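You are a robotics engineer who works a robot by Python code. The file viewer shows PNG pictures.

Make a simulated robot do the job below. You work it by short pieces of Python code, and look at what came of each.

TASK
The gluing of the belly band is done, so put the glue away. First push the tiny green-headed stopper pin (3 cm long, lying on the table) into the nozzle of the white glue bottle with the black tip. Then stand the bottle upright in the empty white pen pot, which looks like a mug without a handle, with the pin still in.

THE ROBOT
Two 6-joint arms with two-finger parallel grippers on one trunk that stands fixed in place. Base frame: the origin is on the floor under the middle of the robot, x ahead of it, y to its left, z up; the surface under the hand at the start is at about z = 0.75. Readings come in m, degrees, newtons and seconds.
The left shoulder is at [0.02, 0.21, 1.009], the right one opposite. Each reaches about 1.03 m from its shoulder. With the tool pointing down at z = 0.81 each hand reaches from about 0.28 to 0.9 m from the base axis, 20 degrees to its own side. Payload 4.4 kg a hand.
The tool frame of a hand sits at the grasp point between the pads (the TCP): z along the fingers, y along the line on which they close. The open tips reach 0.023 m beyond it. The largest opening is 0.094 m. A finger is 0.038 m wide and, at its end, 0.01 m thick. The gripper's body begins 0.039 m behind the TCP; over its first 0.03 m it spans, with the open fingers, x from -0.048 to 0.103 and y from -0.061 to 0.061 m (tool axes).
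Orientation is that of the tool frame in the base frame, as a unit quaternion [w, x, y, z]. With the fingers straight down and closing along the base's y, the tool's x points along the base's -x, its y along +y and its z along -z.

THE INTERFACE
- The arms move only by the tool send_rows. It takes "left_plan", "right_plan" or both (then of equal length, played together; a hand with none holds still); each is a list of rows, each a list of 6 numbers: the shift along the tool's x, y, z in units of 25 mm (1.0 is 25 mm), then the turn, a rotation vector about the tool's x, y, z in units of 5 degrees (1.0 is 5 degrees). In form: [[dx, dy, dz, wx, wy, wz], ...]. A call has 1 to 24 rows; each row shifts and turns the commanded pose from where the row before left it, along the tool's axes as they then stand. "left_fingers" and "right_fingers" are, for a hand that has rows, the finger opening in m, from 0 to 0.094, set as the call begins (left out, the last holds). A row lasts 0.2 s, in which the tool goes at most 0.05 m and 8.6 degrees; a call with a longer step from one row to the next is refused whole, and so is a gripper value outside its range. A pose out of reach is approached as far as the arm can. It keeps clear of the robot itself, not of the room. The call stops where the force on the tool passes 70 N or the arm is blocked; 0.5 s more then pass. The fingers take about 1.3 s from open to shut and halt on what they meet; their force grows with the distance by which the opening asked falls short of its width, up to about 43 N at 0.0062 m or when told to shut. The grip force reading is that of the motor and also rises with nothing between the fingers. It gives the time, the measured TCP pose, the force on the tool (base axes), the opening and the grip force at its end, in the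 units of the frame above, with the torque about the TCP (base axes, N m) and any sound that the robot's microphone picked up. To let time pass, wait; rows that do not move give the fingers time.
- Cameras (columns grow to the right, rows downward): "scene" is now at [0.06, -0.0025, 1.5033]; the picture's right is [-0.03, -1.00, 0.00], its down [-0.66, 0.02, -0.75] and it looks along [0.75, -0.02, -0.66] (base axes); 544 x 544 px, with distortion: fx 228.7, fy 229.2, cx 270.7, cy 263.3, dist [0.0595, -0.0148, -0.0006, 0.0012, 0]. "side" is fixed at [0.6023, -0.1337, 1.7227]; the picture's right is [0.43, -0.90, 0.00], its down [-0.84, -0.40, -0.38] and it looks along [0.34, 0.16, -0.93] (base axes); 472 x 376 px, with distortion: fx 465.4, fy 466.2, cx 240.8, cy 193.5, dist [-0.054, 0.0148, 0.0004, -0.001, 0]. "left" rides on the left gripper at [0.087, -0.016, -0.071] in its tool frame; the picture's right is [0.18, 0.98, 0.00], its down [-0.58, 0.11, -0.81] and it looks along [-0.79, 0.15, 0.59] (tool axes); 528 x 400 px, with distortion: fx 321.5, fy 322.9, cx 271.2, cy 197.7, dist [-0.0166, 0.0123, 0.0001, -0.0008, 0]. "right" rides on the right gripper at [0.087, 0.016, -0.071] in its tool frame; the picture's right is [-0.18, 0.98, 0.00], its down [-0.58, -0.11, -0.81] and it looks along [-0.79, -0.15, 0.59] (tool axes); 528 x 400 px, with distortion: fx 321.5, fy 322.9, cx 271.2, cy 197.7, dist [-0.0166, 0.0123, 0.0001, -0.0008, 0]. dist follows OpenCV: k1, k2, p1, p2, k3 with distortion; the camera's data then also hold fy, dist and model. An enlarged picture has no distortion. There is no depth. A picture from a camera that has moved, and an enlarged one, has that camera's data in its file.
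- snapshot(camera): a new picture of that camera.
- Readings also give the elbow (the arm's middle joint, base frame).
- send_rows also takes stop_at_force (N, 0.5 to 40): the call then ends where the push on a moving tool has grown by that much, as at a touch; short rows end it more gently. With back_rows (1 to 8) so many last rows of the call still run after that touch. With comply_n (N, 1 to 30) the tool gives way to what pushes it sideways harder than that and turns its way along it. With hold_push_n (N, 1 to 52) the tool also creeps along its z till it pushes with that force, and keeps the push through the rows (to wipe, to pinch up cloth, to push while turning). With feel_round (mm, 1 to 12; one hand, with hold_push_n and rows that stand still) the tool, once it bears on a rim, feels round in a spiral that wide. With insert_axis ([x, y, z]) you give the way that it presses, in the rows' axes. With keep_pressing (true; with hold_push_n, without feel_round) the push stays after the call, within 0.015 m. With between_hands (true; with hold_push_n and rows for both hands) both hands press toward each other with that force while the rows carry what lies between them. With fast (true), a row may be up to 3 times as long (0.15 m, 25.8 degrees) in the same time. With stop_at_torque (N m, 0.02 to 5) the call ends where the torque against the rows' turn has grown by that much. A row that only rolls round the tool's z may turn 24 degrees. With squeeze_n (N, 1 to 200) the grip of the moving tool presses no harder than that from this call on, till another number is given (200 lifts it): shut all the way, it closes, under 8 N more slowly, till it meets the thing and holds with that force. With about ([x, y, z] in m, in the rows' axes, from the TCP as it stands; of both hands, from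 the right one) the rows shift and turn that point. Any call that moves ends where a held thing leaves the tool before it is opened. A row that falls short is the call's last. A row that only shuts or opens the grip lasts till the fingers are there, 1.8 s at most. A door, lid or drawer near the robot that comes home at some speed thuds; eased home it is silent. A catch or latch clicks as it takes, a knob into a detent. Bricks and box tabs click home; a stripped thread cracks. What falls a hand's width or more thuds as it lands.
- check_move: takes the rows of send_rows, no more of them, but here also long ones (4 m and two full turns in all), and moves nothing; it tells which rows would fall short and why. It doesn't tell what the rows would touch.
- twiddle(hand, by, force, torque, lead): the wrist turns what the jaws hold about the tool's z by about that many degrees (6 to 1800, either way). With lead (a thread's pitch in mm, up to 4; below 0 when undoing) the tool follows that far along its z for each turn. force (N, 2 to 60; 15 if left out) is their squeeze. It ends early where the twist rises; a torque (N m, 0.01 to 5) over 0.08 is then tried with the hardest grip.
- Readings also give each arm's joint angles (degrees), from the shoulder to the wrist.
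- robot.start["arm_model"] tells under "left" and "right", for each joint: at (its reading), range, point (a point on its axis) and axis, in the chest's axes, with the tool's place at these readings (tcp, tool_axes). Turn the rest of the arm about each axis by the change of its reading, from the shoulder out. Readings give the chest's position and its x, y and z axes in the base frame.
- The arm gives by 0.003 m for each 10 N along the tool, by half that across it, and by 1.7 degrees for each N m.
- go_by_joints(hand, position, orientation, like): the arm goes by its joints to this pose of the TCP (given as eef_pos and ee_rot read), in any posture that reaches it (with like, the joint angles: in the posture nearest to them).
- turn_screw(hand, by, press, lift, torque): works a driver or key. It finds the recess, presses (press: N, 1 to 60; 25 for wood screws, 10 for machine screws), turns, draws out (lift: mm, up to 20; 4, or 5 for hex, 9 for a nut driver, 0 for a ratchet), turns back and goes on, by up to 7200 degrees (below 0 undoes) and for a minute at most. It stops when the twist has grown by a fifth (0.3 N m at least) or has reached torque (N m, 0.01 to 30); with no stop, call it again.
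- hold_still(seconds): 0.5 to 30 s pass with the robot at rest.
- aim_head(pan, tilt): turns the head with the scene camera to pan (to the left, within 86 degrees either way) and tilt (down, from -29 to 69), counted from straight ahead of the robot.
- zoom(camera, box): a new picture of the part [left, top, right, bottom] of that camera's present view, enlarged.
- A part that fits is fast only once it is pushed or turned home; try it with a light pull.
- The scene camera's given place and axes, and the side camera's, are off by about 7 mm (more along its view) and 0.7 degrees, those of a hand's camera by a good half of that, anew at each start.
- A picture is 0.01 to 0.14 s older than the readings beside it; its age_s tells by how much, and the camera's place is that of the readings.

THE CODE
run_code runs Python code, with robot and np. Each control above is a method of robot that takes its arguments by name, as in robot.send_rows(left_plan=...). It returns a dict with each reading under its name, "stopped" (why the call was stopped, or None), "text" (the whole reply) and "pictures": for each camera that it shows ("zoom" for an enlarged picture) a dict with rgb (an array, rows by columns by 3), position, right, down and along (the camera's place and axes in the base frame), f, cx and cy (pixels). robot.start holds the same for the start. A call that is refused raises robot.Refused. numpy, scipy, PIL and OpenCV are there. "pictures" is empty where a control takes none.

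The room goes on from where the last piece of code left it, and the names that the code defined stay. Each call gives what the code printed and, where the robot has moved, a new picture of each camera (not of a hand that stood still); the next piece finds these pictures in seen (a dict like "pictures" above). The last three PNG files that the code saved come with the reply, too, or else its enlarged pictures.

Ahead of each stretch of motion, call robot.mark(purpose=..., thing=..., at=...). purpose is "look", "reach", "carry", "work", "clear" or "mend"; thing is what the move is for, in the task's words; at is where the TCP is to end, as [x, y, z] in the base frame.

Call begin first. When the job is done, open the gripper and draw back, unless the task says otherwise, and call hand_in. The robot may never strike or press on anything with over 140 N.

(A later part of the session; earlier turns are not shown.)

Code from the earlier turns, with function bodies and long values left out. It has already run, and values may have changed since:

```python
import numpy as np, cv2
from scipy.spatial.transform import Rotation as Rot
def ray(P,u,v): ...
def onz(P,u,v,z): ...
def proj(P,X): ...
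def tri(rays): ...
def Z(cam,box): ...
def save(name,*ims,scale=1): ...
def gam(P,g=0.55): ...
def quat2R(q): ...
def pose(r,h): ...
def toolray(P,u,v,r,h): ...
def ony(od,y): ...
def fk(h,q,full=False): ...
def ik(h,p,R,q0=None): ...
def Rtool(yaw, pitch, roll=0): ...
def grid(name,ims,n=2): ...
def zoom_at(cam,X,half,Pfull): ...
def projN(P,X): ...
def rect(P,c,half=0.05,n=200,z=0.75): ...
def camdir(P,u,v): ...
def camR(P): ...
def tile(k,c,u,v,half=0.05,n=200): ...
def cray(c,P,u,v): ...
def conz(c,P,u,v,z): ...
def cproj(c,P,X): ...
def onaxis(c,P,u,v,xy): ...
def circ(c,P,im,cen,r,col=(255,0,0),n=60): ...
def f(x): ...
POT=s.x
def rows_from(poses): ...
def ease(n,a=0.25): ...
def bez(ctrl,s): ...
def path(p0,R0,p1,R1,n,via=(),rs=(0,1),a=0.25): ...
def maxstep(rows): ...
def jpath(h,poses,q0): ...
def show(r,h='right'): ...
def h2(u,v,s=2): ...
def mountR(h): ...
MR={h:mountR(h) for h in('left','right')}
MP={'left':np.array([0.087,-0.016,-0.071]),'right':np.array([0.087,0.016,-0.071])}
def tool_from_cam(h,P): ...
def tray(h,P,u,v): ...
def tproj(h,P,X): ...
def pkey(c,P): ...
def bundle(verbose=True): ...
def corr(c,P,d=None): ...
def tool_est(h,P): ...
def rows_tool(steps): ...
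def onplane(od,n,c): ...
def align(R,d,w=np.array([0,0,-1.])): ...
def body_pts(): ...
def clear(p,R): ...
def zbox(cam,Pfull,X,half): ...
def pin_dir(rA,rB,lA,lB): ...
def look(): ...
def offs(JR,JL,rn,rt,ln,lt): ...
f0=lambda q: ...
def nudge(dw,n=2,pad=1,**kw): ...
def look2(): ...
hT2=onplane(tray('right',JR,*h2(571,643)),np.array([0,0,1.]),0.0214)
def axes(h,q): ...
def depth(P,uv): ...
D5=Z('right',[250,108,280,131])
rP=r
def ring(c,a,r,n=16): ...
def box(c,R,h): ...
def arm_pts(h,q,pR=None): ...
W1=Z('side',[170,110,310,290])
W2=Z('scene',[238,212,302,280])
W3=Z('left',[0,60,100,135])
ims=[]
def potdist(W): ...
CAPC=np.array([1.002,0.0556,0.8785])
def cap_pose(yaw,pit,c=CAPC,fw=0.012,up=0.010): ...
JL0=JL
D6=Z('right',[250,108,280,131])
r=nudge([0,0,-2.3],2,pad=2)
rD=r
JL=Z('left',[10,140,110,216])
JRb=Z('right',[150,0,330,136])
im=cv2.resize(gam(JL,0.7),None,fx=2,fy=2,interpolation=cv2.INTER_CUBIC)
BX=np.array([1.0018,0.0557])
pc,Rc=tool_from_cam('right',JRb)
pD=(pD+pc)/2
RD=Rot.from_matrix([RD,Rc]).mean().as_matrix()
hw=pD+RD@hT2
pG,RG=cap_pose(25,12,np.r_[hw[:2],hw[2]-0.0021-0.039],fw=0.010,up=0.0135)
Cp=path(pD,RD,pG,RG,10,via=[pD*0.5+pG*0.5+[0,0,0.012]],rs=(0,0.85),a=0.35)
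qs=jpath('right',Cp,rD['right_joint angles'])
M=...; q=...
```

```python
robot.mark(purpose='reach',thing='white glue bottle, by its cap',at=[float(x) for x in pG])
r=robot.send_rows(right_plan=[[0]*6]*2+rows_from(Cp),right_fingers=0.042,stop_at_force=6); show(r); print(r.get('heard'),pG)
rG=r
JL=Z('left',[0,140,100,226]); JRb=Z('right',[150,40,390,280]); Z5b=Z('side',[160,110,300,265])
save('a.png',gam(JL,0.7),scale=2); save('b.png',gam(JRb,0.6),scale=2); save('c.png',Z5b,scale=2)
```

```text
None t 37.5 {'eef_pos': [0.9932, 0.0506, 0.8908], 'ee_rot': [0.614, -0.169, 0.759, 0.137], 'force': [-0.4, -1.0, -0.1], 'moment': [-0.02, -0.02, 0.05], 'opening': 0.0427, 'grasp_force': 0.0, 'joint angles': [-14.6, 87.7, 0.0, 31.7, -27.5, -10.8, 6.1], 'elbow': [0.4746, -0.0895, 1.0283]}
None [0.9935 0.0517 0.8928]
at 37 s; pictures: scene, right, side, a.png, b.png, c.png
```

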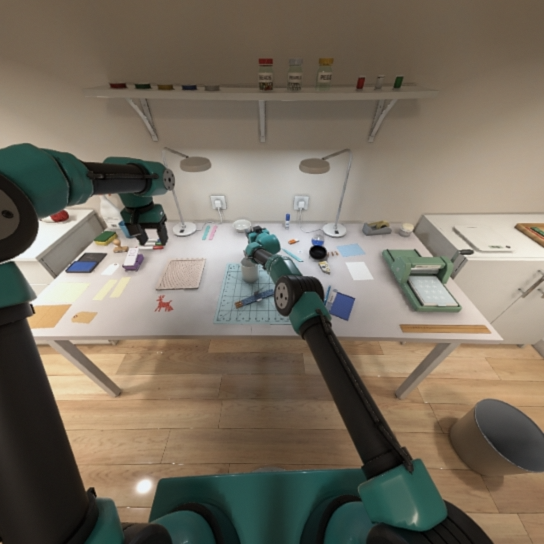

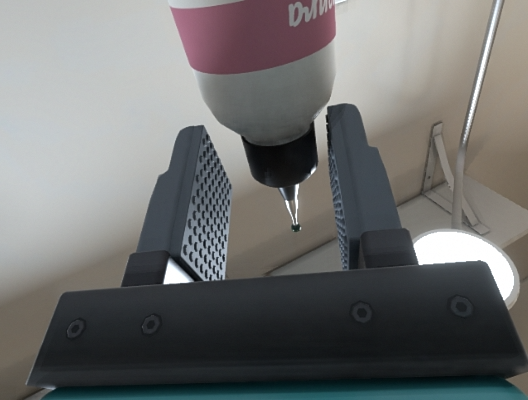

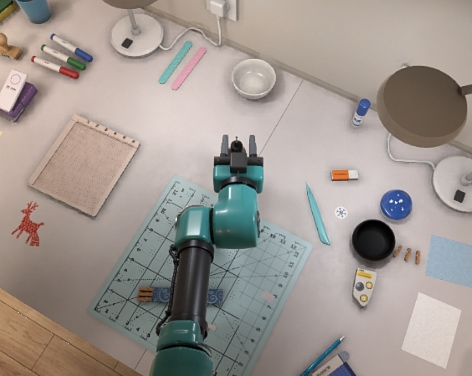

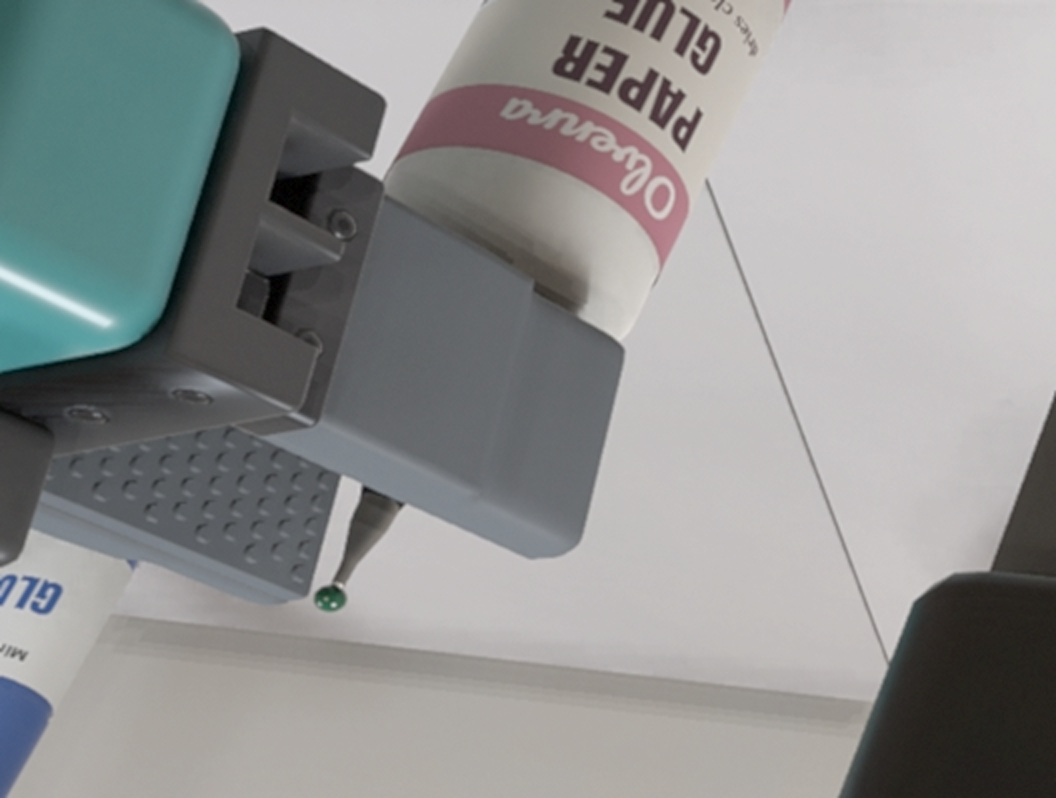

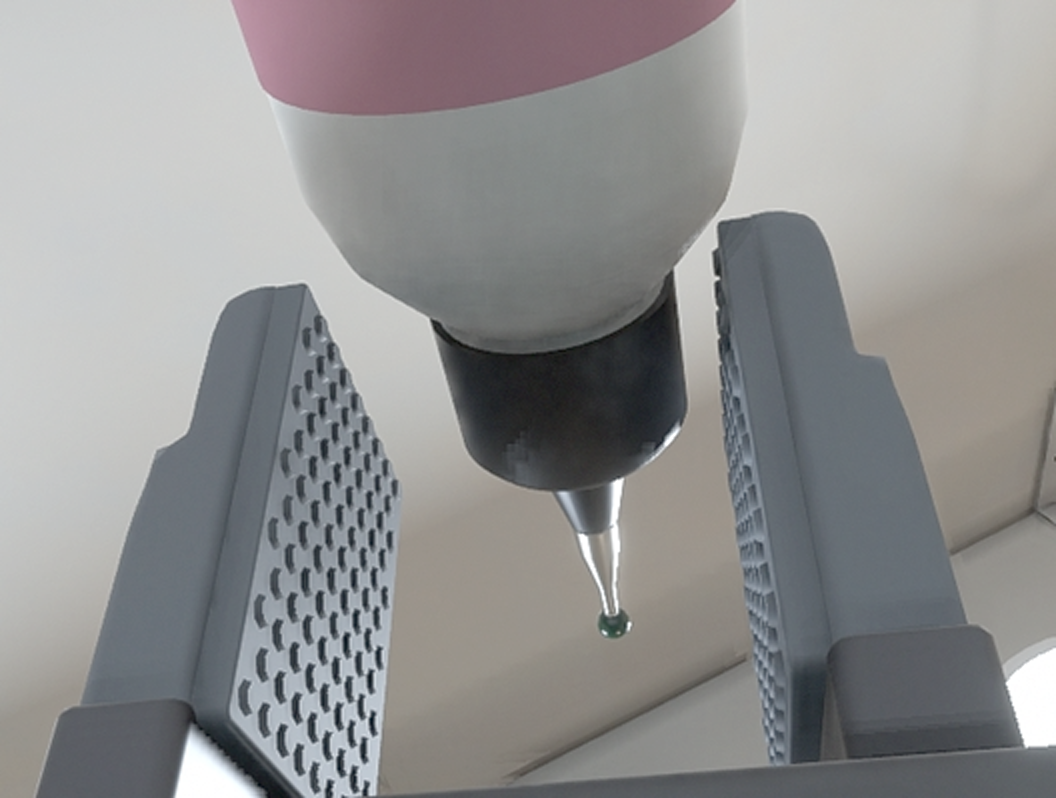

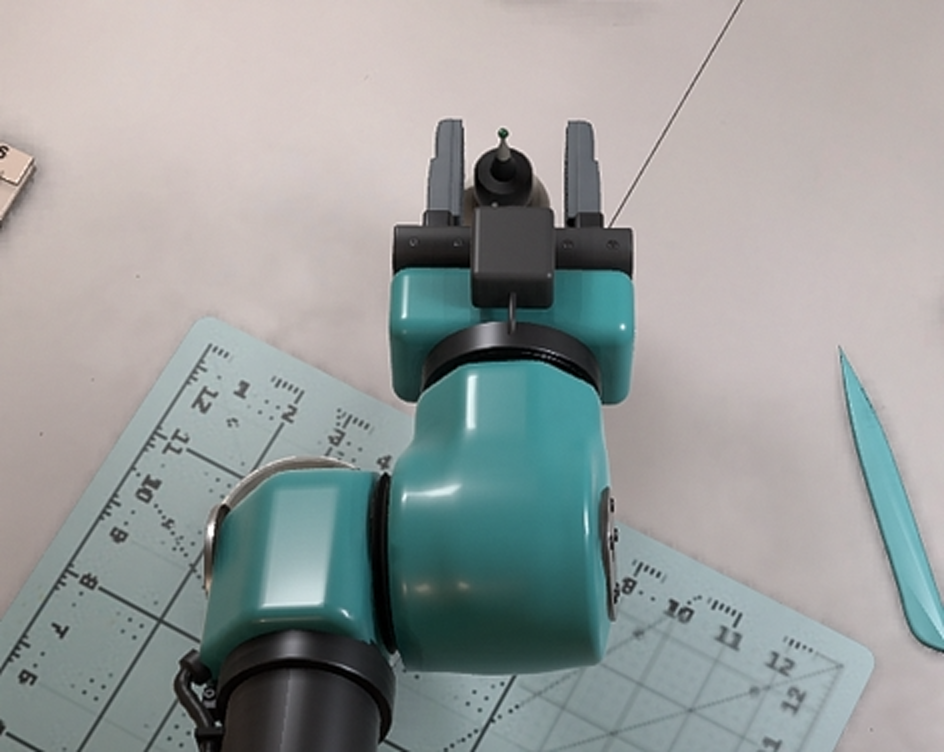

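```python
Hh,e=tri([cray('right',JRb,*h2(614,624)),cray('left',JL,*h2(330,599)),cray('side',Z5b,*h2(503.5,133))]); print(Hh,e)
print(tri([cray('left',JL,*h2(330,599)),cray('side',Z5b,*h2(503.5,133))]))
pc,Rc=tool_from_cam('right',JRb); print(pc,pose(rG,'right')[0])
hh=onplane(tray('right',JRb,*h2(614,624)),np.array([0,0,1.]),0.004); print(hh,Rc.T@(Hh-pc))
a=onplane(tray('right',JRb,*h2(433,320)),np.array([0,0,1.]),0.0145); b=onplane(tray('right',JRb,*h2(674,272)),np.array([0,0,1.]),0.0145); print(a,b,(a+b)/2,np.linalg.norm(a-b))
print(np.degrees(Rot.from_matrix(RG.T@Rc).as_rotvec()))
```

```text
[1.0013 0.0594 0.9193] [np.float64(0.0005844888744211303), np.float64(0.0006630687448827466), np.float64(0.000839651245184706)]
(array([1.0003, 0.0597, 0.9204]), [np.float64(0.0003747913820870595), np.float64(0.00037479138208717594)])
[0.9934 0.0502 0.891 ] [0.9932 0.0506 0.8908]
[-0.0275  0.0049  0.004 ] [-0.03    0.0051  0.005 ]
[ 0.0181 -0.0076  0.0145] [0.0199 0.017  0.0145] [0.019  0.0047 0.0145] 0.02473157620388484
[-0.0944 -0.0478  0.133 ]
at 37 s; pictures: none, as the robot has not moved
```

```python
v=np.array([-0.0013,0.0049,0.0])
robot.mark(purpose='reach',thing='white glue bottle, by its cap',at=[float(x) for x in pc+Rc@v])
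r=robot.send_rows(right_plan=rows_tool([v*0.5,v*0.5])); show(r)
r=robot.send_rows(right_plan=[[0]*6]*4,right_fingers=0.0,squeeze_n=28); show(r); print(r.get('heard'))
rG=r
JL=Z('left',[0,140,100,226]); JRb=Z('right',[150,40,390,280])
save('a.png',gam(JL,0.7),gam(JRb,0.6),scale=1.5)
```

```text
None t 38.1 {'eef_pos': [0.9916, 0.0563, 0.8934], 'ee_rot': [0.615, -0.17, 0.758, 0.138], 'force': [-0.1, 0.0, -0.2], 'moment': [0.01, 0.01, 0.04], 'opening': 0.0427, 'grasp_force': 0.1, 'joint angles': [-15.0, 87.5, 0.0, 31.8, -25.6, -10.6, 4.4], 'elbow': [0.4727, -0.0873, 1.0324]}
None t 39.9 {'eef_pos': [0.9917, 0.0561, 0.8934], 'ee_rot': [0.615, -0.169, 0.757, 0.138], 'force': [-0.2, -0.8, -0.1], 'mean force': [0.01, 0.0, 0.0], 'moment': [0.0, 0.05, 0.0], 'opening': 0.0241, 'grasp_force': 23.6, 'joint angles': [-15.0, 87.5, 0.0, 31.8, -25.6, -10.6, 4.4], 'elbow': [0.4727, -0.0873, 1.0324]}
None
at 40 s; pictures: scene, right, side, a.png
```

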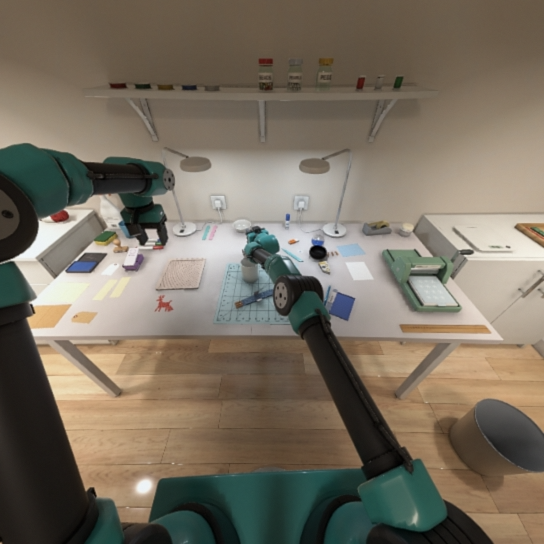

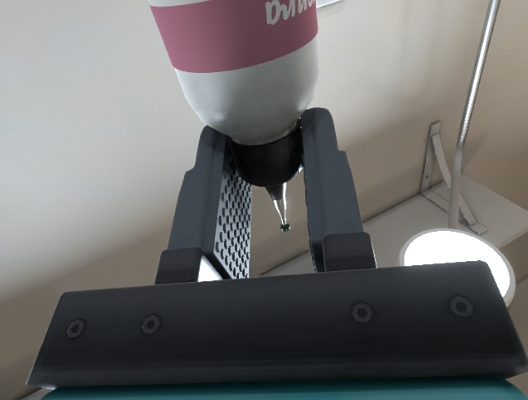

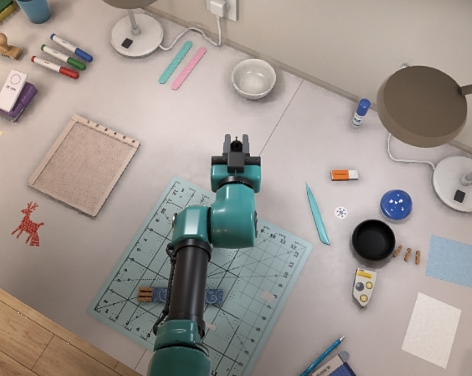

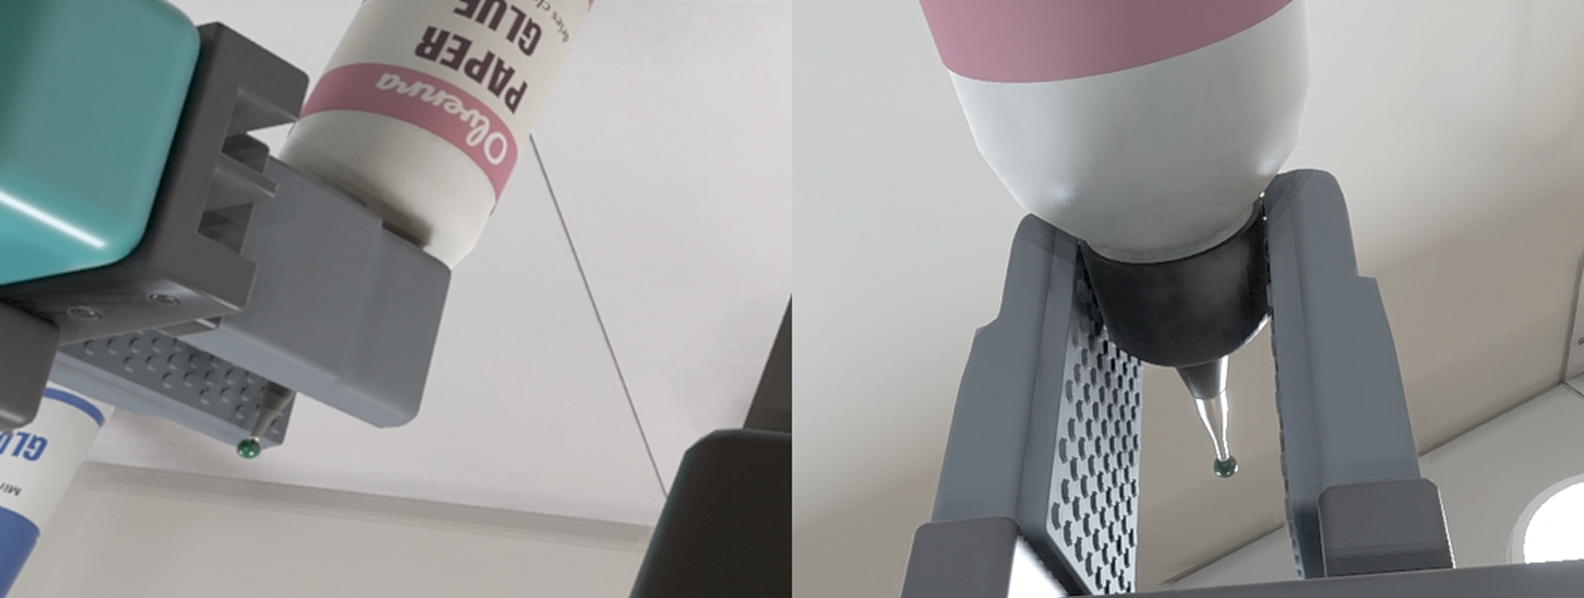

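```python
pG2,RG2=pose(rG,'right'); pc,Rc=tool_from_cam('right',JRb); pG2=(pG2+pc)/2; RG2=RG.copy()
Hh,e=tri([cray('right',JRb,*h2(1224.5-792,466,1.5)),cray('left',JL,*h2(248,449,1.5))]); print(Hh,e,pG2)
baseT=RG2.T@(np.array([1.0007,0.0595,0.7505])-pG2); print(baseT)
def bottle_pts(p,R):
    b=p+R@baseT; up=R@(RG2.T@np.array([0,0,1.])); return np.vstack([ring(b+up*h,up,0.0205) for h in (0,0.03,0.06,0.1)])
def rimdist(W):
    r=np.abs(np.linalg.norm(W[:,:2]-POT[:2],axis=1)-0.0385)-0.0015; h=W[:,2]-0.85
    return np.where(h>0,np.hypot(np.maximum(r,0),h),r).min()
def carry(yaw1,n=20,tilt=0):
    R1_=Rtool(yaw1,12); top=np.array([POT[0],POT[1],0.872]); b0=pG2+RG2@baseT
    ctrl=[b0,b0+[0,0,0.10],b0+[-0.03,0,0.16],top+[0.02,0,0.03],top]
    out=[]
    for s in ease(n,0.3):
        b=bez(ctrl,s); t=np.clip((s-0.15)/0.75,0,1); R=Rtool(25+(yaw1-25)*t,12-tilt*np.sin(np.pi*s)); out.append((b-R@baseT,R))
    return out
for yaw1 in (22,26,30):
    Cp=carry(yaw1); Cp+= [(Cp[-1][0]-[0,0,d],Cp[-1][1]) for d in (0.04,0.08,0.118)]
    qs=jpath('right',Cp,rG['right_joint angles'])
    print(yaw1,robot.check_move(right_plan=rows_from(Cp))['text'])
    for (p,R),q in list(zip(Cp,qs))[::2]+[(Cp[-1],qs[-1])]:
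        M=arm_pts('right',q[:7]); print(np.round(q),p,{k:round(float(potdist(v)),3) for k,v in M.items() if k in('housing','cam','body')},round(rimdist(bottle_pts(p,R)),3),round(min(v[:,2].min() for v in M.values()),3))
```

```text
[1.0011 0.0591 0.9196] [np.float64(6.886239046822499e-05), np.float64(6.886239046829186e-05)] [0.9918 0.0554 0.8936]
[ 0.138  -0.0001  0.0394]
22 every row is in reach
[-15.  87.   0.  32. -24. -11.   3.   0.] [0.9918 0.0554 0.8936] {'housing': 0.031, 'cam': 0.008, 'body': 0.033} 0.113 0.789
[-15.  86.   0.  33. -24. -10.   3.   0.] [0.9915 0.0554 0.9065] {'housing': 0.044, 'cam': 0.008, 'body': 0.045} 0.112 0.801
[-16.  82.   0.  36. -20.  -9.  -0.   0.] [0.9887 0.0555 0.9388] {'housing': 0.08, 'cam': 0.012, 'body': 0.076} 0.109 0.834
[-18.  77.   0.  40. -11.  -8.  -9.   0.] [0.9782 0.0557 0.9757] {'housing': 0.125, 'cam': 0.028, 'body': 0.11} 0.099 0.871
[-19.  72.   0.  47.   1.  -9. -20.   0.] [0.9587 0.0562 1.0049] {'housing': 0.165, 'cam': 0.053, 'body': 0.135} 0.08 0.9
[-20.  66.   0.  55.   8. -13. -27.   0.] [0.9314 0.0571 1.0241] {'housing': 0.193, 'cam': 0.069, 'body': 0.154} 0.061 0.919
[-21.  62.   0.  65.  12. -17. -29.   0.] [0.8987 0.0581 1.0337] {'housing': 0.211, 'cam': 0.079, 'body': 0.164} 0.045 0.929
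[-23.  58.   0.  73.  13. -23. -30.   0.] [0.8647 0.0592 1.0343] {'housing': 0.223, 'cam': 0.083, 'body': 0.164} 0.041 0.929
[-24.  56.   0.  80.  14. -27. -30.   0.] [0.8363 0.0601 1.0276] {'housing': 0.228, 'cam': 0.088, 'body': 0.159} 0.034 0.922
[-24.  55.   0.  83.  13. -30. -29.   0.] [0.822  0.0604 1.0189] {'housing': 0.227, 'cam': 0.09, 'body': 0.153} 0.029 0.914
[-24.  55.   0.  84.  13. -31. -29.   0.] [0.8187 0.0605 1.0151] {'housing': 0.225, 'cam': 0.089, 'body': 0.15} 0.027 0.91
[-22.  61.   0.  85.   8. -38. -24.   0.] [0.8187 0.0605 0.9351] {'housing': 0.159, 'cam': 0.043, 'body': 0.073} 0.016 0.83
[-21.  65.   0.  85.   6. -41. -23.   0.] [0.8187 0.0605 0.8971] {'housing': 0.134, 'cam': 0.043, 'body': 0.036} 0.016 0.792
26 every row is in reach
[-15.  87.   0.  32. -24. -11.   3.   0.] [0.9918 0.0554 0.8936] {'housing': 0.031, 'cam': 0.008, 'body': 0.033} 0.113 0.789
[-15.  86.   0.  33. -24. -10.   3.   0.] [0.9915 0.0554 0.9065] {'housing': 0.044, 'cam': 0.008, 'body': 0.045} 0.112 0.801
[-16.  82.   0.  36. -20.  -9.  -0.   0.] [0.9887 0.0555 0.9388] {'housing': 0.08, 'cam': 0.012, 'body': 0.076} 0.109 0.834
[-18.  77.   0.  41. -14.  -9.  -6.   0.] [0.9782 0.0556 0.9757] {'housing': 0.122, 'cam': 0.028, 'body': 0.11} 0.099 0.871
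[-19.  72.   0.  48.  -7. -10. -13.   0.] [0.9588 0.0561 1.0049] {'housing': 0.158, 'cam': 0.053, 'body': 0.135} 0.08 0.9
[-20.  66.   0.  57.  -1. -13. -18.   0.] [0.9315 0.0568 1.0241] {'housing': 0.185, 'cam': 0.069, 'body': 0.154} 0.061 0.919
[-21.  61.   0.  66.   2. -18. -21.   0.] [0.8988 0.0577 1.0337] {'housing': 0.204, 'cam': 0.079, 'body': 0.164} 0.045 0.929
[-22.  58.   0.  75.   4. -23. -22.   0.] [0.8649 0.0587 1.0343] {'housing': 0.216, 'cam': 0.084, 'body': 0.164} 0.041 0.929
[-23.  55.   0.  82.   4. -27. -22.   0.] [0.8366 0.0595 1.0276] {'housing': 0.223, 'cam': 0.089, 'body': 0.159} 0.034 0.922
[-23.  55.   0.  85.   4. -30. -22.   0.] [0.8222 0.0598 1.0189] {'housing': 0.222, 'cam': 0.09, 'body': 0.153} 0.029 0.914
[-23.  55.   0.  86.   4. -30. -22.   0.] [0.819  0.0598 1.0151] {'housing': 0.221, 'cam': 0.089, 'body': 0.15} 0.027 0.91
[-21.  61.   0.  87.   0. -38. -19.   0.] [0.819  0.0598 0.9351] {'housing': 0.157, 'cam': 0.043, 'body': 0.073} 0.016 0.83
[-20.  64.   0.  86.  -1. -41. -18.   0.] [0.819  0.0598 0.8971] {'housing': 0.133, 'cam': 0.043, 'body': 0.036} 0.016 0.792
30 every row is in reach
[-15.  87.   0.  32. -24. -11.   3.   0.] [0.9918 0.0554 0.8936] {'housing': 0.031, 'cam': 0.008, 'body': 0.033} 0.113 0.789
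[-15.  86.   0.  33. -24. -10.   3.   0.] [0.9915 0.0554 0.9065] {'housing': 0.044, 'cam': 0.008, 'body': 0.045} 0.112 0.801
[-16.  82.   0.  36. -20.  -9.  -0.   0.] [0.9887 0.0555 0.9388] {'housing': 0.08, 'cam': 0.012, 'body': 0.076} 0.109 0.834
[-17.  77.   0.  42. -17. -10.  -3.   0.] [0.9783 0.0556 0.9757] {'housing': 0.119, 'cam': 0.029, 'body': 0.11} 0.099 0.871
[-18.  71.   0.  50. -13. -11.  -7.   0.] [0.9589 0.0559 1.0049] {'housing': 0.153, 'cam': 0.053, 'body': 0.135} 0.08 0.9
[-19.  66.   0.  59. -10. -14. -10.   0.] [0.9317 0.0565 1.0241] {'housing': 0.178, 'cam': 0.07, 'body': 0.154} 0.061 0.919
[-20.  61.   0.  68.  -7. -18. -13.   0.] [0.899  0.0573 1.0337] {'housing': 0.197, 'cam': 0.079, 'body': 0.164} 0.045 0.929
[-21.  57.   0.  76.  -6. -23. -14.   0.] [0.8652 0.0582 1.0343] {'housing': 0.21, 'cam': 0.085, 'body': 0.165} 0.041 0.929
[-22.  55.   0.  83.  -6. -27. -15.   0.] [0.8369 0.0589 1.0276] {'housing': 0.217, 'cam': 0.089, 'body': 0.159} 0.034 0.922
[-22.  54.   0.  86.  -5. -30. -15.   0.] [0.8226 0.0592 1.0189] {'housing': 0.217, 'cam': 0.09, 'body': 0.153} 0.029 0.914
[-22.  54.   0.  87.  -5. -30. -15.   0.] [0.8193 0.0592 1.0151] {'housing': 0.216, 'cam': 0.089, 'body': 0.15} 0.027 0.91
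[-20.  61.   0.  88.  -8. -37. -14.   0.] [0.8193 0.0592 0.9351] {'housing': 0.155, 'cam': 0.043, 'body': 0.073} 0.016 0.83
[-19.  64.   0.  87.  -9. -40. -14.   0.] [0.8193 0.0592 0.8971] {'housing': 0.131, 'cam': 0.043, 'body': 0.036} 0.016 0.792
at 40 s; pictures: scene, side
```

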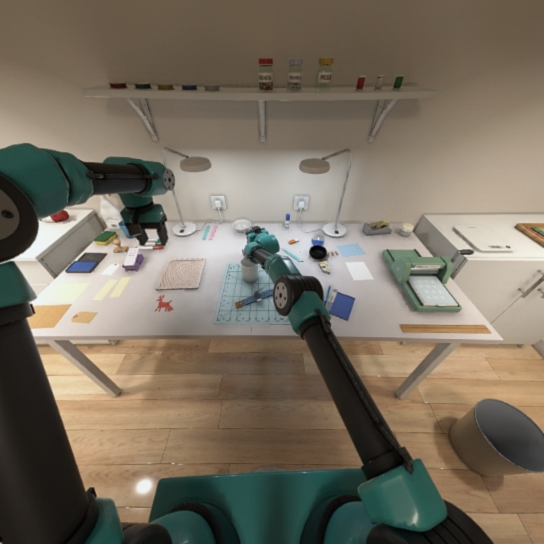

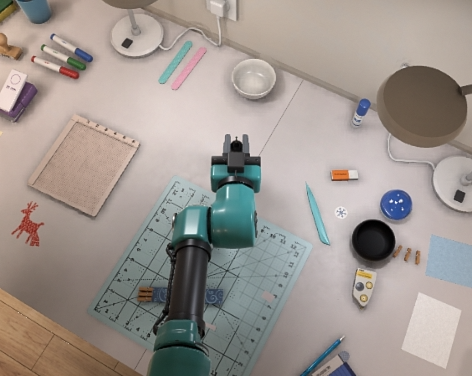

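```python
def carry(yaw1,n=20):
    top=np.array([POT[0],POT[1],0.870]); b0=pG2+RG2@baseT
    ctrl=[b0,b0+[0.002,-0.008,0.10],b0+[-0.03,-0.005,0.16],top+[0.02,0,0.03],top]
    out=[]
    for s in ease(n,0.3):
        b=bez(ctrl,s); t=np.clip((s-0.1)/0.8,0,1); R=Rtool(25+(yaw1-25)*t,12); out.append((b-R@baseT,R))
    return out
Cp=carry(28); print(maxstep(rows_from(Cp)),robot.check_move(right_plan=rows_from(Cp))['text'])
pP,RP=Cp[-1]
robot.mark(purpose='carry',thing='white glue bottle into the white pen pot',at=[float(pP[0]),float(pP[1]),0.899])
r=robot.send_rows(right_plan=rows_from(Cp)); show(r); print(r.get('heard'),pP)
rH=r
JL=Z('left',[0,0,200,200]); JRb2=Z('right',[150,40,390,280]); Z4b=Z('scene',[220,215,295,295]); Z5b=Z('side',[150,170,260,275])
save('a.png',gam(JRb,0.6),gam(JRb2,0.6),scale=1.5); save('b.png',gam(JL,0.8),scale=2); save('c.png',Z4b,Z5b,scale=1.5)
```

```text
(np.float64(0.019278927384945972), np.float64(0.23944376140690224)) every row is in reach
None t 44.2 {'eef_pos': [0.8196, 0.0591, 1.0142], 'ee_rot': [0.61, -0.189, 0.754, 0.154], 'force': [-0.3, -0.1, -1.8], 'moment': [-0.03, -0.01, -0.02], 'opening': 0.0241, 'grasp_force': 23.5, 'joint angles': [-22.3, 54.7, 0.0, 86.4, -1.1, -30.4, -18.0], 'elbow': [0.3967, -0.1434, 1.2841]}
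None [0.8191 0.0595 1.0131]
at 44 s; pictures: scene, right, side, a.png, b.png, c.png
```

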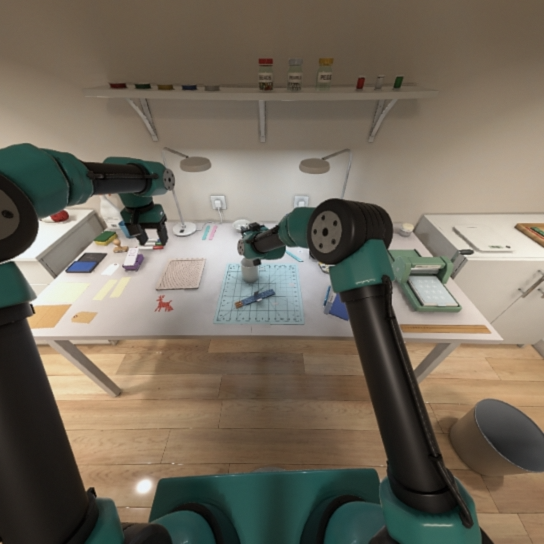

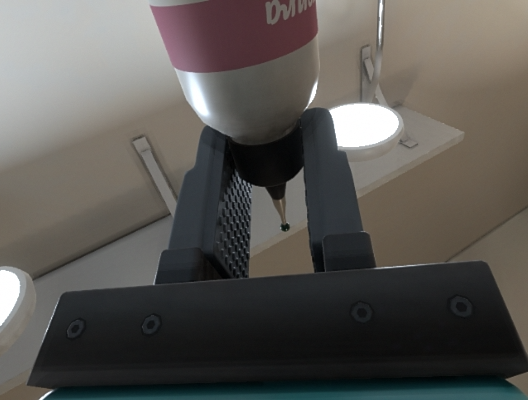

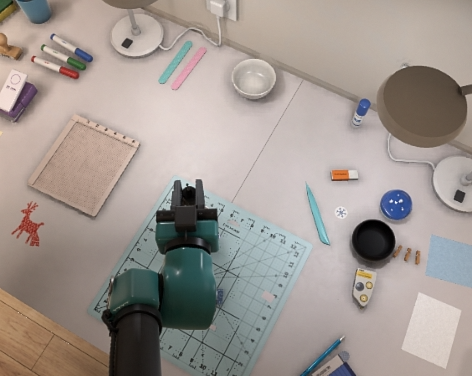

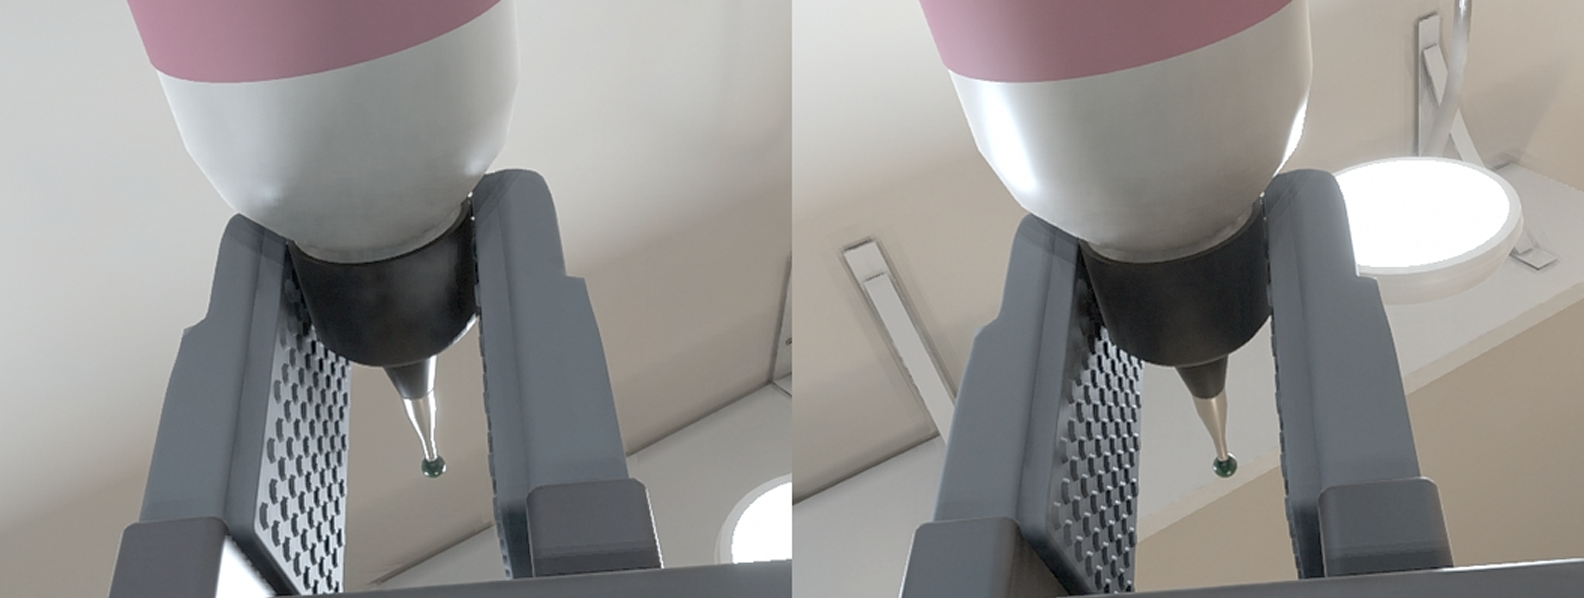

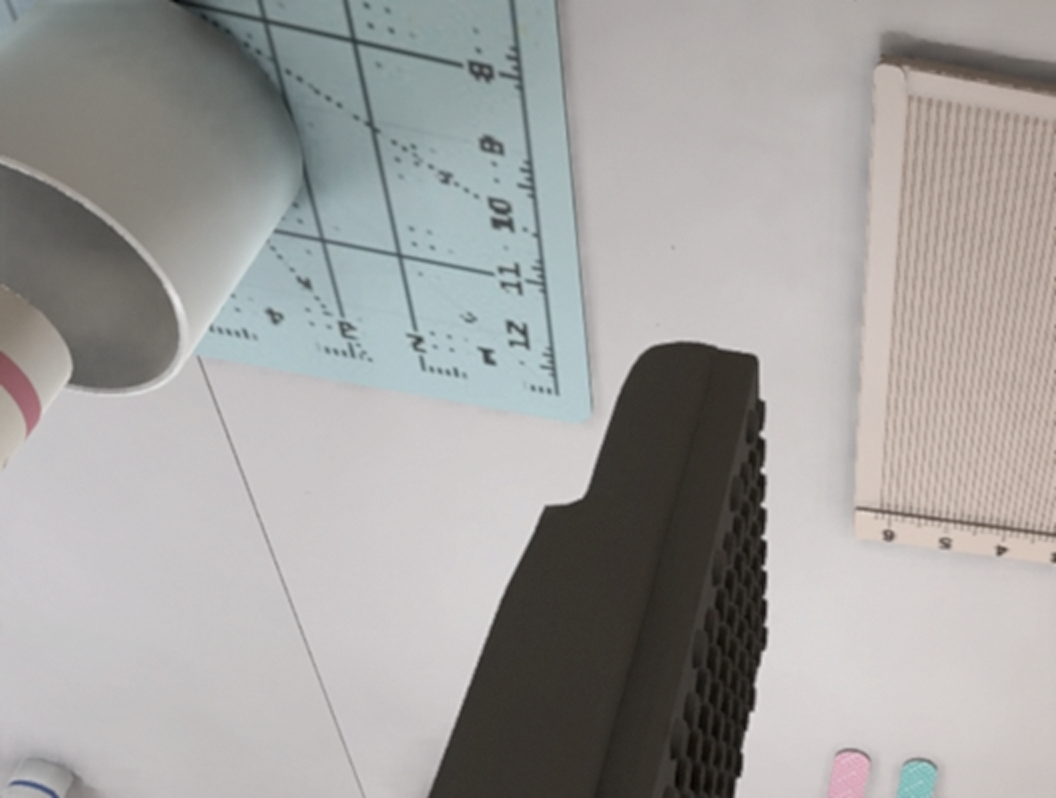

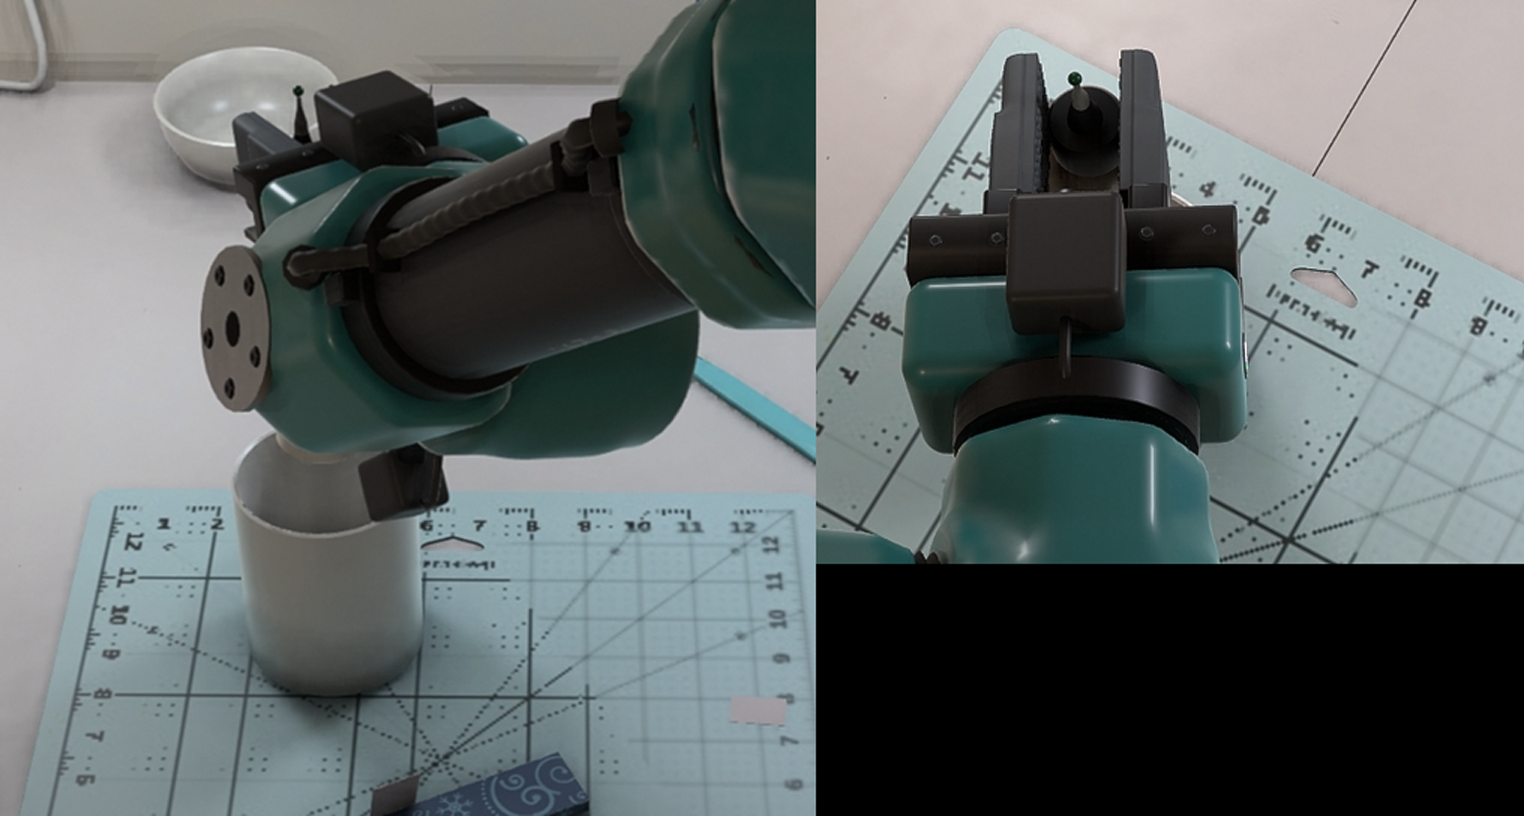

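```python
Hh,e=tri([cray('scene',Z4b,*h2(298.5,90.5,1.5)),cray('side',Z5b,*h2(1075-816,78.5,1.5))]); print('head',Hh,e,'pot',POT)
assert np.linalg.norm(Hh[:2]-POT[:2])<0.007
Dp=path(pP,RP,pP-[0,0,0.098],RP,9,a=0.35)
r=robot.send_rows(right_plan=rows_from(Dp)); show(r); print(r.get('heard'))
if r['stopped'] is None and r['right_force'][2]<2:
    dn=RP.T@np.array([0,0,-1.])
    r=robot.send_rows(right_plan=rows_tool([dn*0.003]*2+[dn*0.002]*2+[dn*0.0012]*12),stop_at_force=2.5); show(r); print(r.get('heard'))
rS=r
JL=Z('left',[0,0,130,200]); JRb2=Z('right',[150,0,390,280]); Z4b=Z('scene',[220,215,295,295]); Z5b=Z('side',[150,170,260,275])
save('a.png',gam(JL,0.8),gam(JRb2,0.6),scale=1.5); save('c.png',Z4b,Z5b,scale=1.5)
```

```text
head [0.8281 0.0636 1.0423] [np.float64(5.5589198900680796e-05), np.float64(5.558919890073531e-05)] pot [0.8279 0.0641 0.849  0.0395]
None t 46.3 {'eef_pos': [0.8196, 0.0604, 0.916], 'ee_rot': [0.61, -0.189, 0.754, 0.155], 'force': [0.0, -0.2, -2.0], 'moment': [-0.01, 0.01, 0.03], 'opening': 0.0241, 'grasp_force': 23.8, 'joint angles': [-19.7, 62.6, 0.0, 87.0, -4.8, -38.9, -16.1], 'elbow': [0.4287, -0.1346, 1.2265]}
None
stopped in row 10 (right hand): the force on the tool changed by as much as was asked; the commanded pose now lies on the row's line, as far along as the tool got t 48.9 {'eef_pos': [0.8184, 0.0576, 0.8993], 'ee_rot': [0.61, -0.19, 0.754, 0.154], 'force': [-0.2, 0.6, 0.0], 'moment': [-0.03, -0.02, 0.0], 'opening': 0.0241, 'grasp_force': 24.0, 'joint angles': [-19.1, 63.9, 0.0, 87.0, -5.5, -40.3, -15.9], 'elbow': [0.4333, -0.132, 1.2176]}
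None
at 49 s; pictures: scene, right, side, a.png, c.png
```

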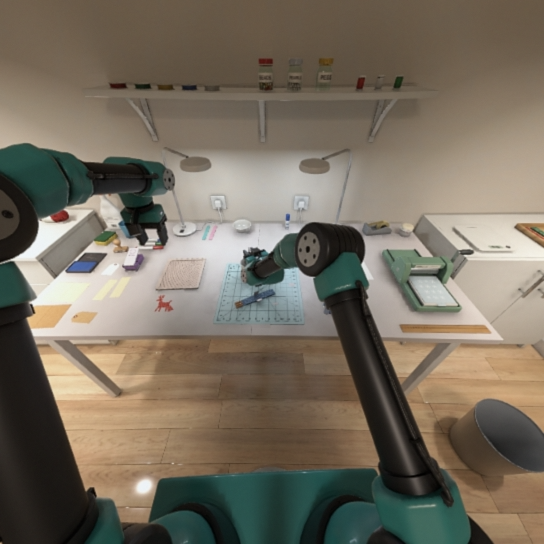

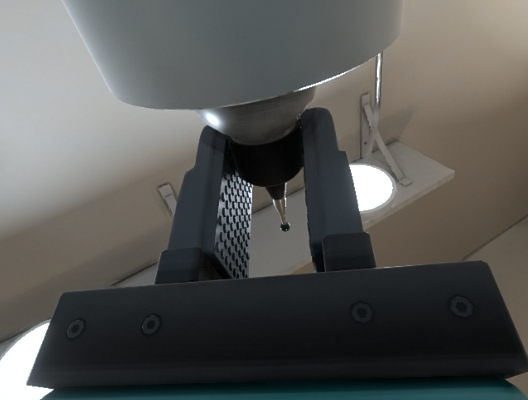

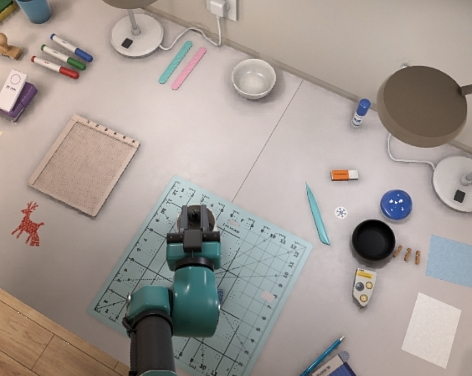

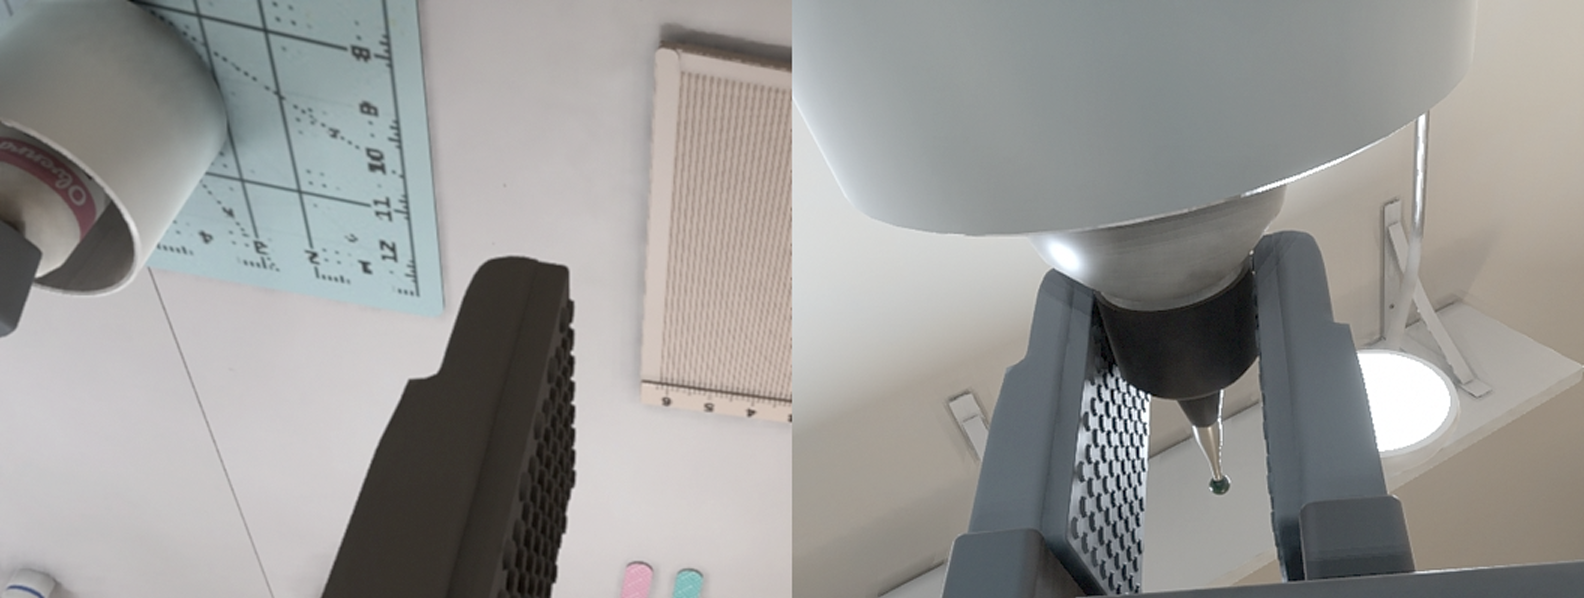

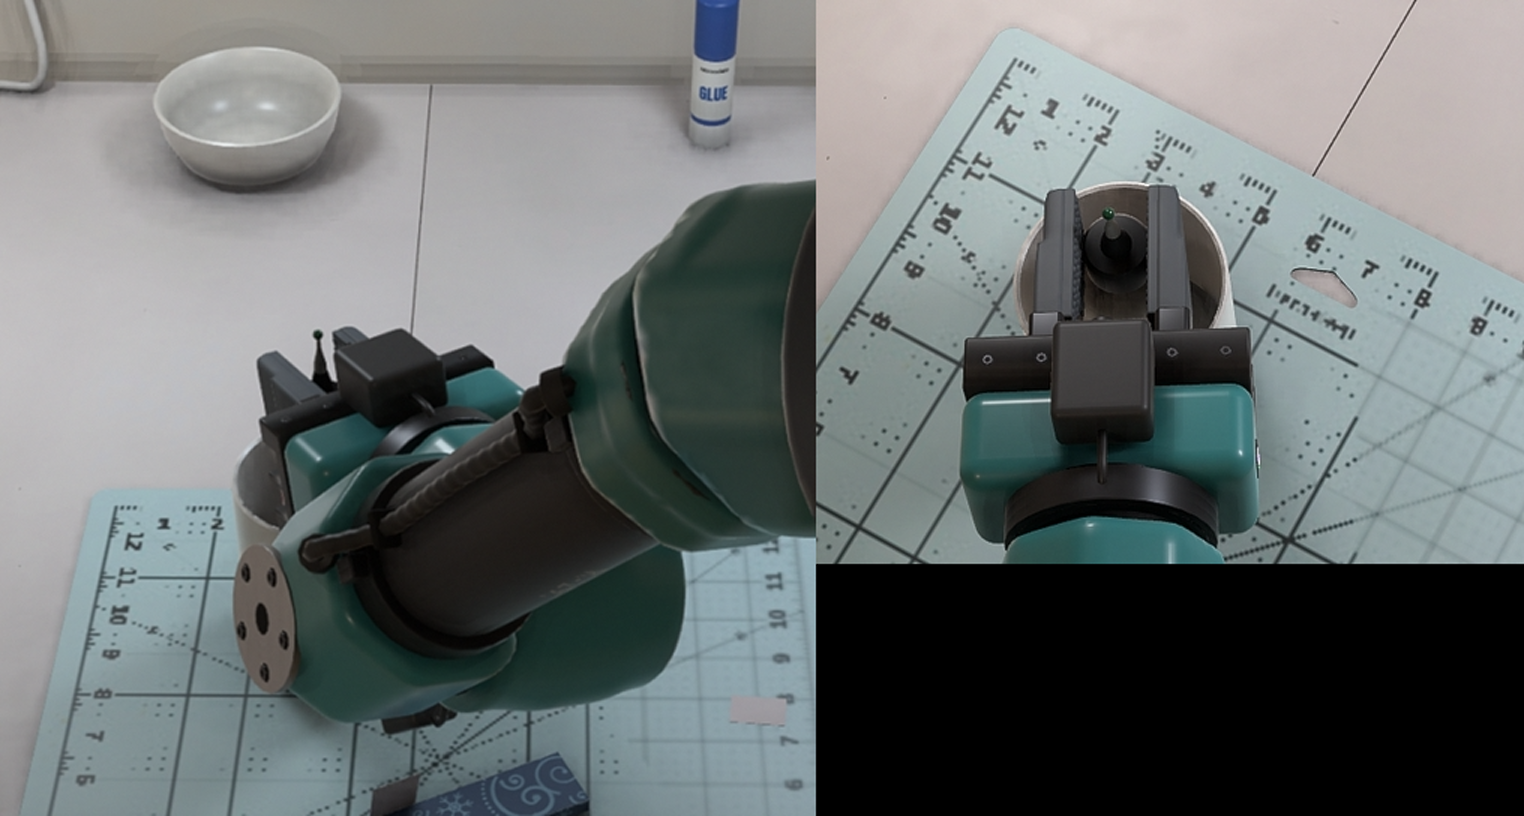

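```python
pS=(pose(rS,'right')[0]+tool_from_cam('right',JRb2)[0])/2
pE=np.array([0.70,-0.13,1.03]); RE=Rtool(12,12)
Ep=path(pS,RP,pE,RE,13,via=[pS-RP[:,2]*0.07+[0,0,0.02],pS-RP[:,2]*0.12+[0,0,0.08]],rs=(0.3,1),a=0.35)
for (p,R),q in zip(Ep,jpath('right',Ep,rS['right_joint angles'])):
    M=arm_pts('right',q[:7]); print(np.round(q),R.T@(np.array([0.828,0.063,0.884])-p),round(min(v[:,2].min() for v in M.values()),3))
ck=robot.check_move(right_plan=rows_from(Ep))['text']; print(ck,maxstep(rows_from(Ep)))
assert 'every row' in ck
robot.mark(purpose='clear',thing='white glue bottle in the pen pot',at=[float(x) for x in pE])
r=robot.send_rows(right_plan=[[0]*6]*4+rows_from(Ep),right_fingers=0.07); show(r); print(r.get('heard'))
JL=Z('left',[0,0,130,130]); Z4b=Z('scene',[228,235,276,290]); Z5b=Z('side',[160,185,240,265])
save('a.png',Z4b,Z5b,scale=1.5); save('b.png',gam(JL,0.8),scale=1.5)
```

```text
[-19.  64.   0.  87.  -5. -40. -16.   0.] [ 0.0129 -0.0003  0.0132] 0.794
[-19.  63.   0.  88.  -5. -41. -16.   0.] [ 0.014  -0.0003  0.0171] 0.796
[-19.  62.   0.  90.  -5. -42. -16.   0.] [ 0.0174 -0.0003  0.0283] 0.802
[-19.  60.   0.  94.  -5. -43. -17.   0.] [0.0238 0.     0.0452] 0.812
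[-19.  57.   0.  97.  -4. -44. -17.   0.] [0.0328 0.0013 0.0656] 0.825
[-20.  54.   0. 101.  -3. -45. -18.   0.] [0.0436 0.0056 0.087 ] 0.84
[-20.  52.   0. 104.   1. -46. -20.   0.] [0.055  0.0153 0.1078] 0.855
[-20.  49.   0. 106.   4. -46. -21.   0.] [0.0666 0.0295 0.1277] 0.871
[-20.  46.   0. 109.   7. -47. -23.   0.] [0.0779 0.049  0.1463] 0.886
[-19.  43.   0. 111.   9. -47. -24.   0.] [0.0885 0.0745 0.1632] 0.899
[-18.  40.   0. 113.  10. -47. -25.   0.] [0.0974 0.1044 0.1767] 0.911
[-16.  38.   0. 115.  10. -47. -25.   0.] [0.1037 0.1332 0.1858] 0.919
[-15.  37.   0. 115.  10. -47. -25.   0.] [0.1073 0.1544 0.1906] 0.924
[-15.  36.   0. 116.  10. -47. -25.   0.] [0.1084 0.1622 0.1921] 0.925
every row is in reach (np.float64(0.030641740484865773), np.float64(2.350841884429327))
None t 53.4 {'eef_pos': [0.7013, -0.1312, 1.0308], 'ee_rot': [0.624, -0.083, 0.774, 0.066], 'force': [-0.5, -0.2, 0.7], 'moment': [-0.01, 0.01, -0.02], 'opening': 0.0698, 'grasp_force': 0.1, 'joint angles': [-14.5, 36.1, 0.0, 115.3, 9.8, -46.1, -25.3], 'elbow': [0.3216, -0.2563, 1.37]}
None
at 53 s; pictures: scene, right, side, a.png, b.png
```

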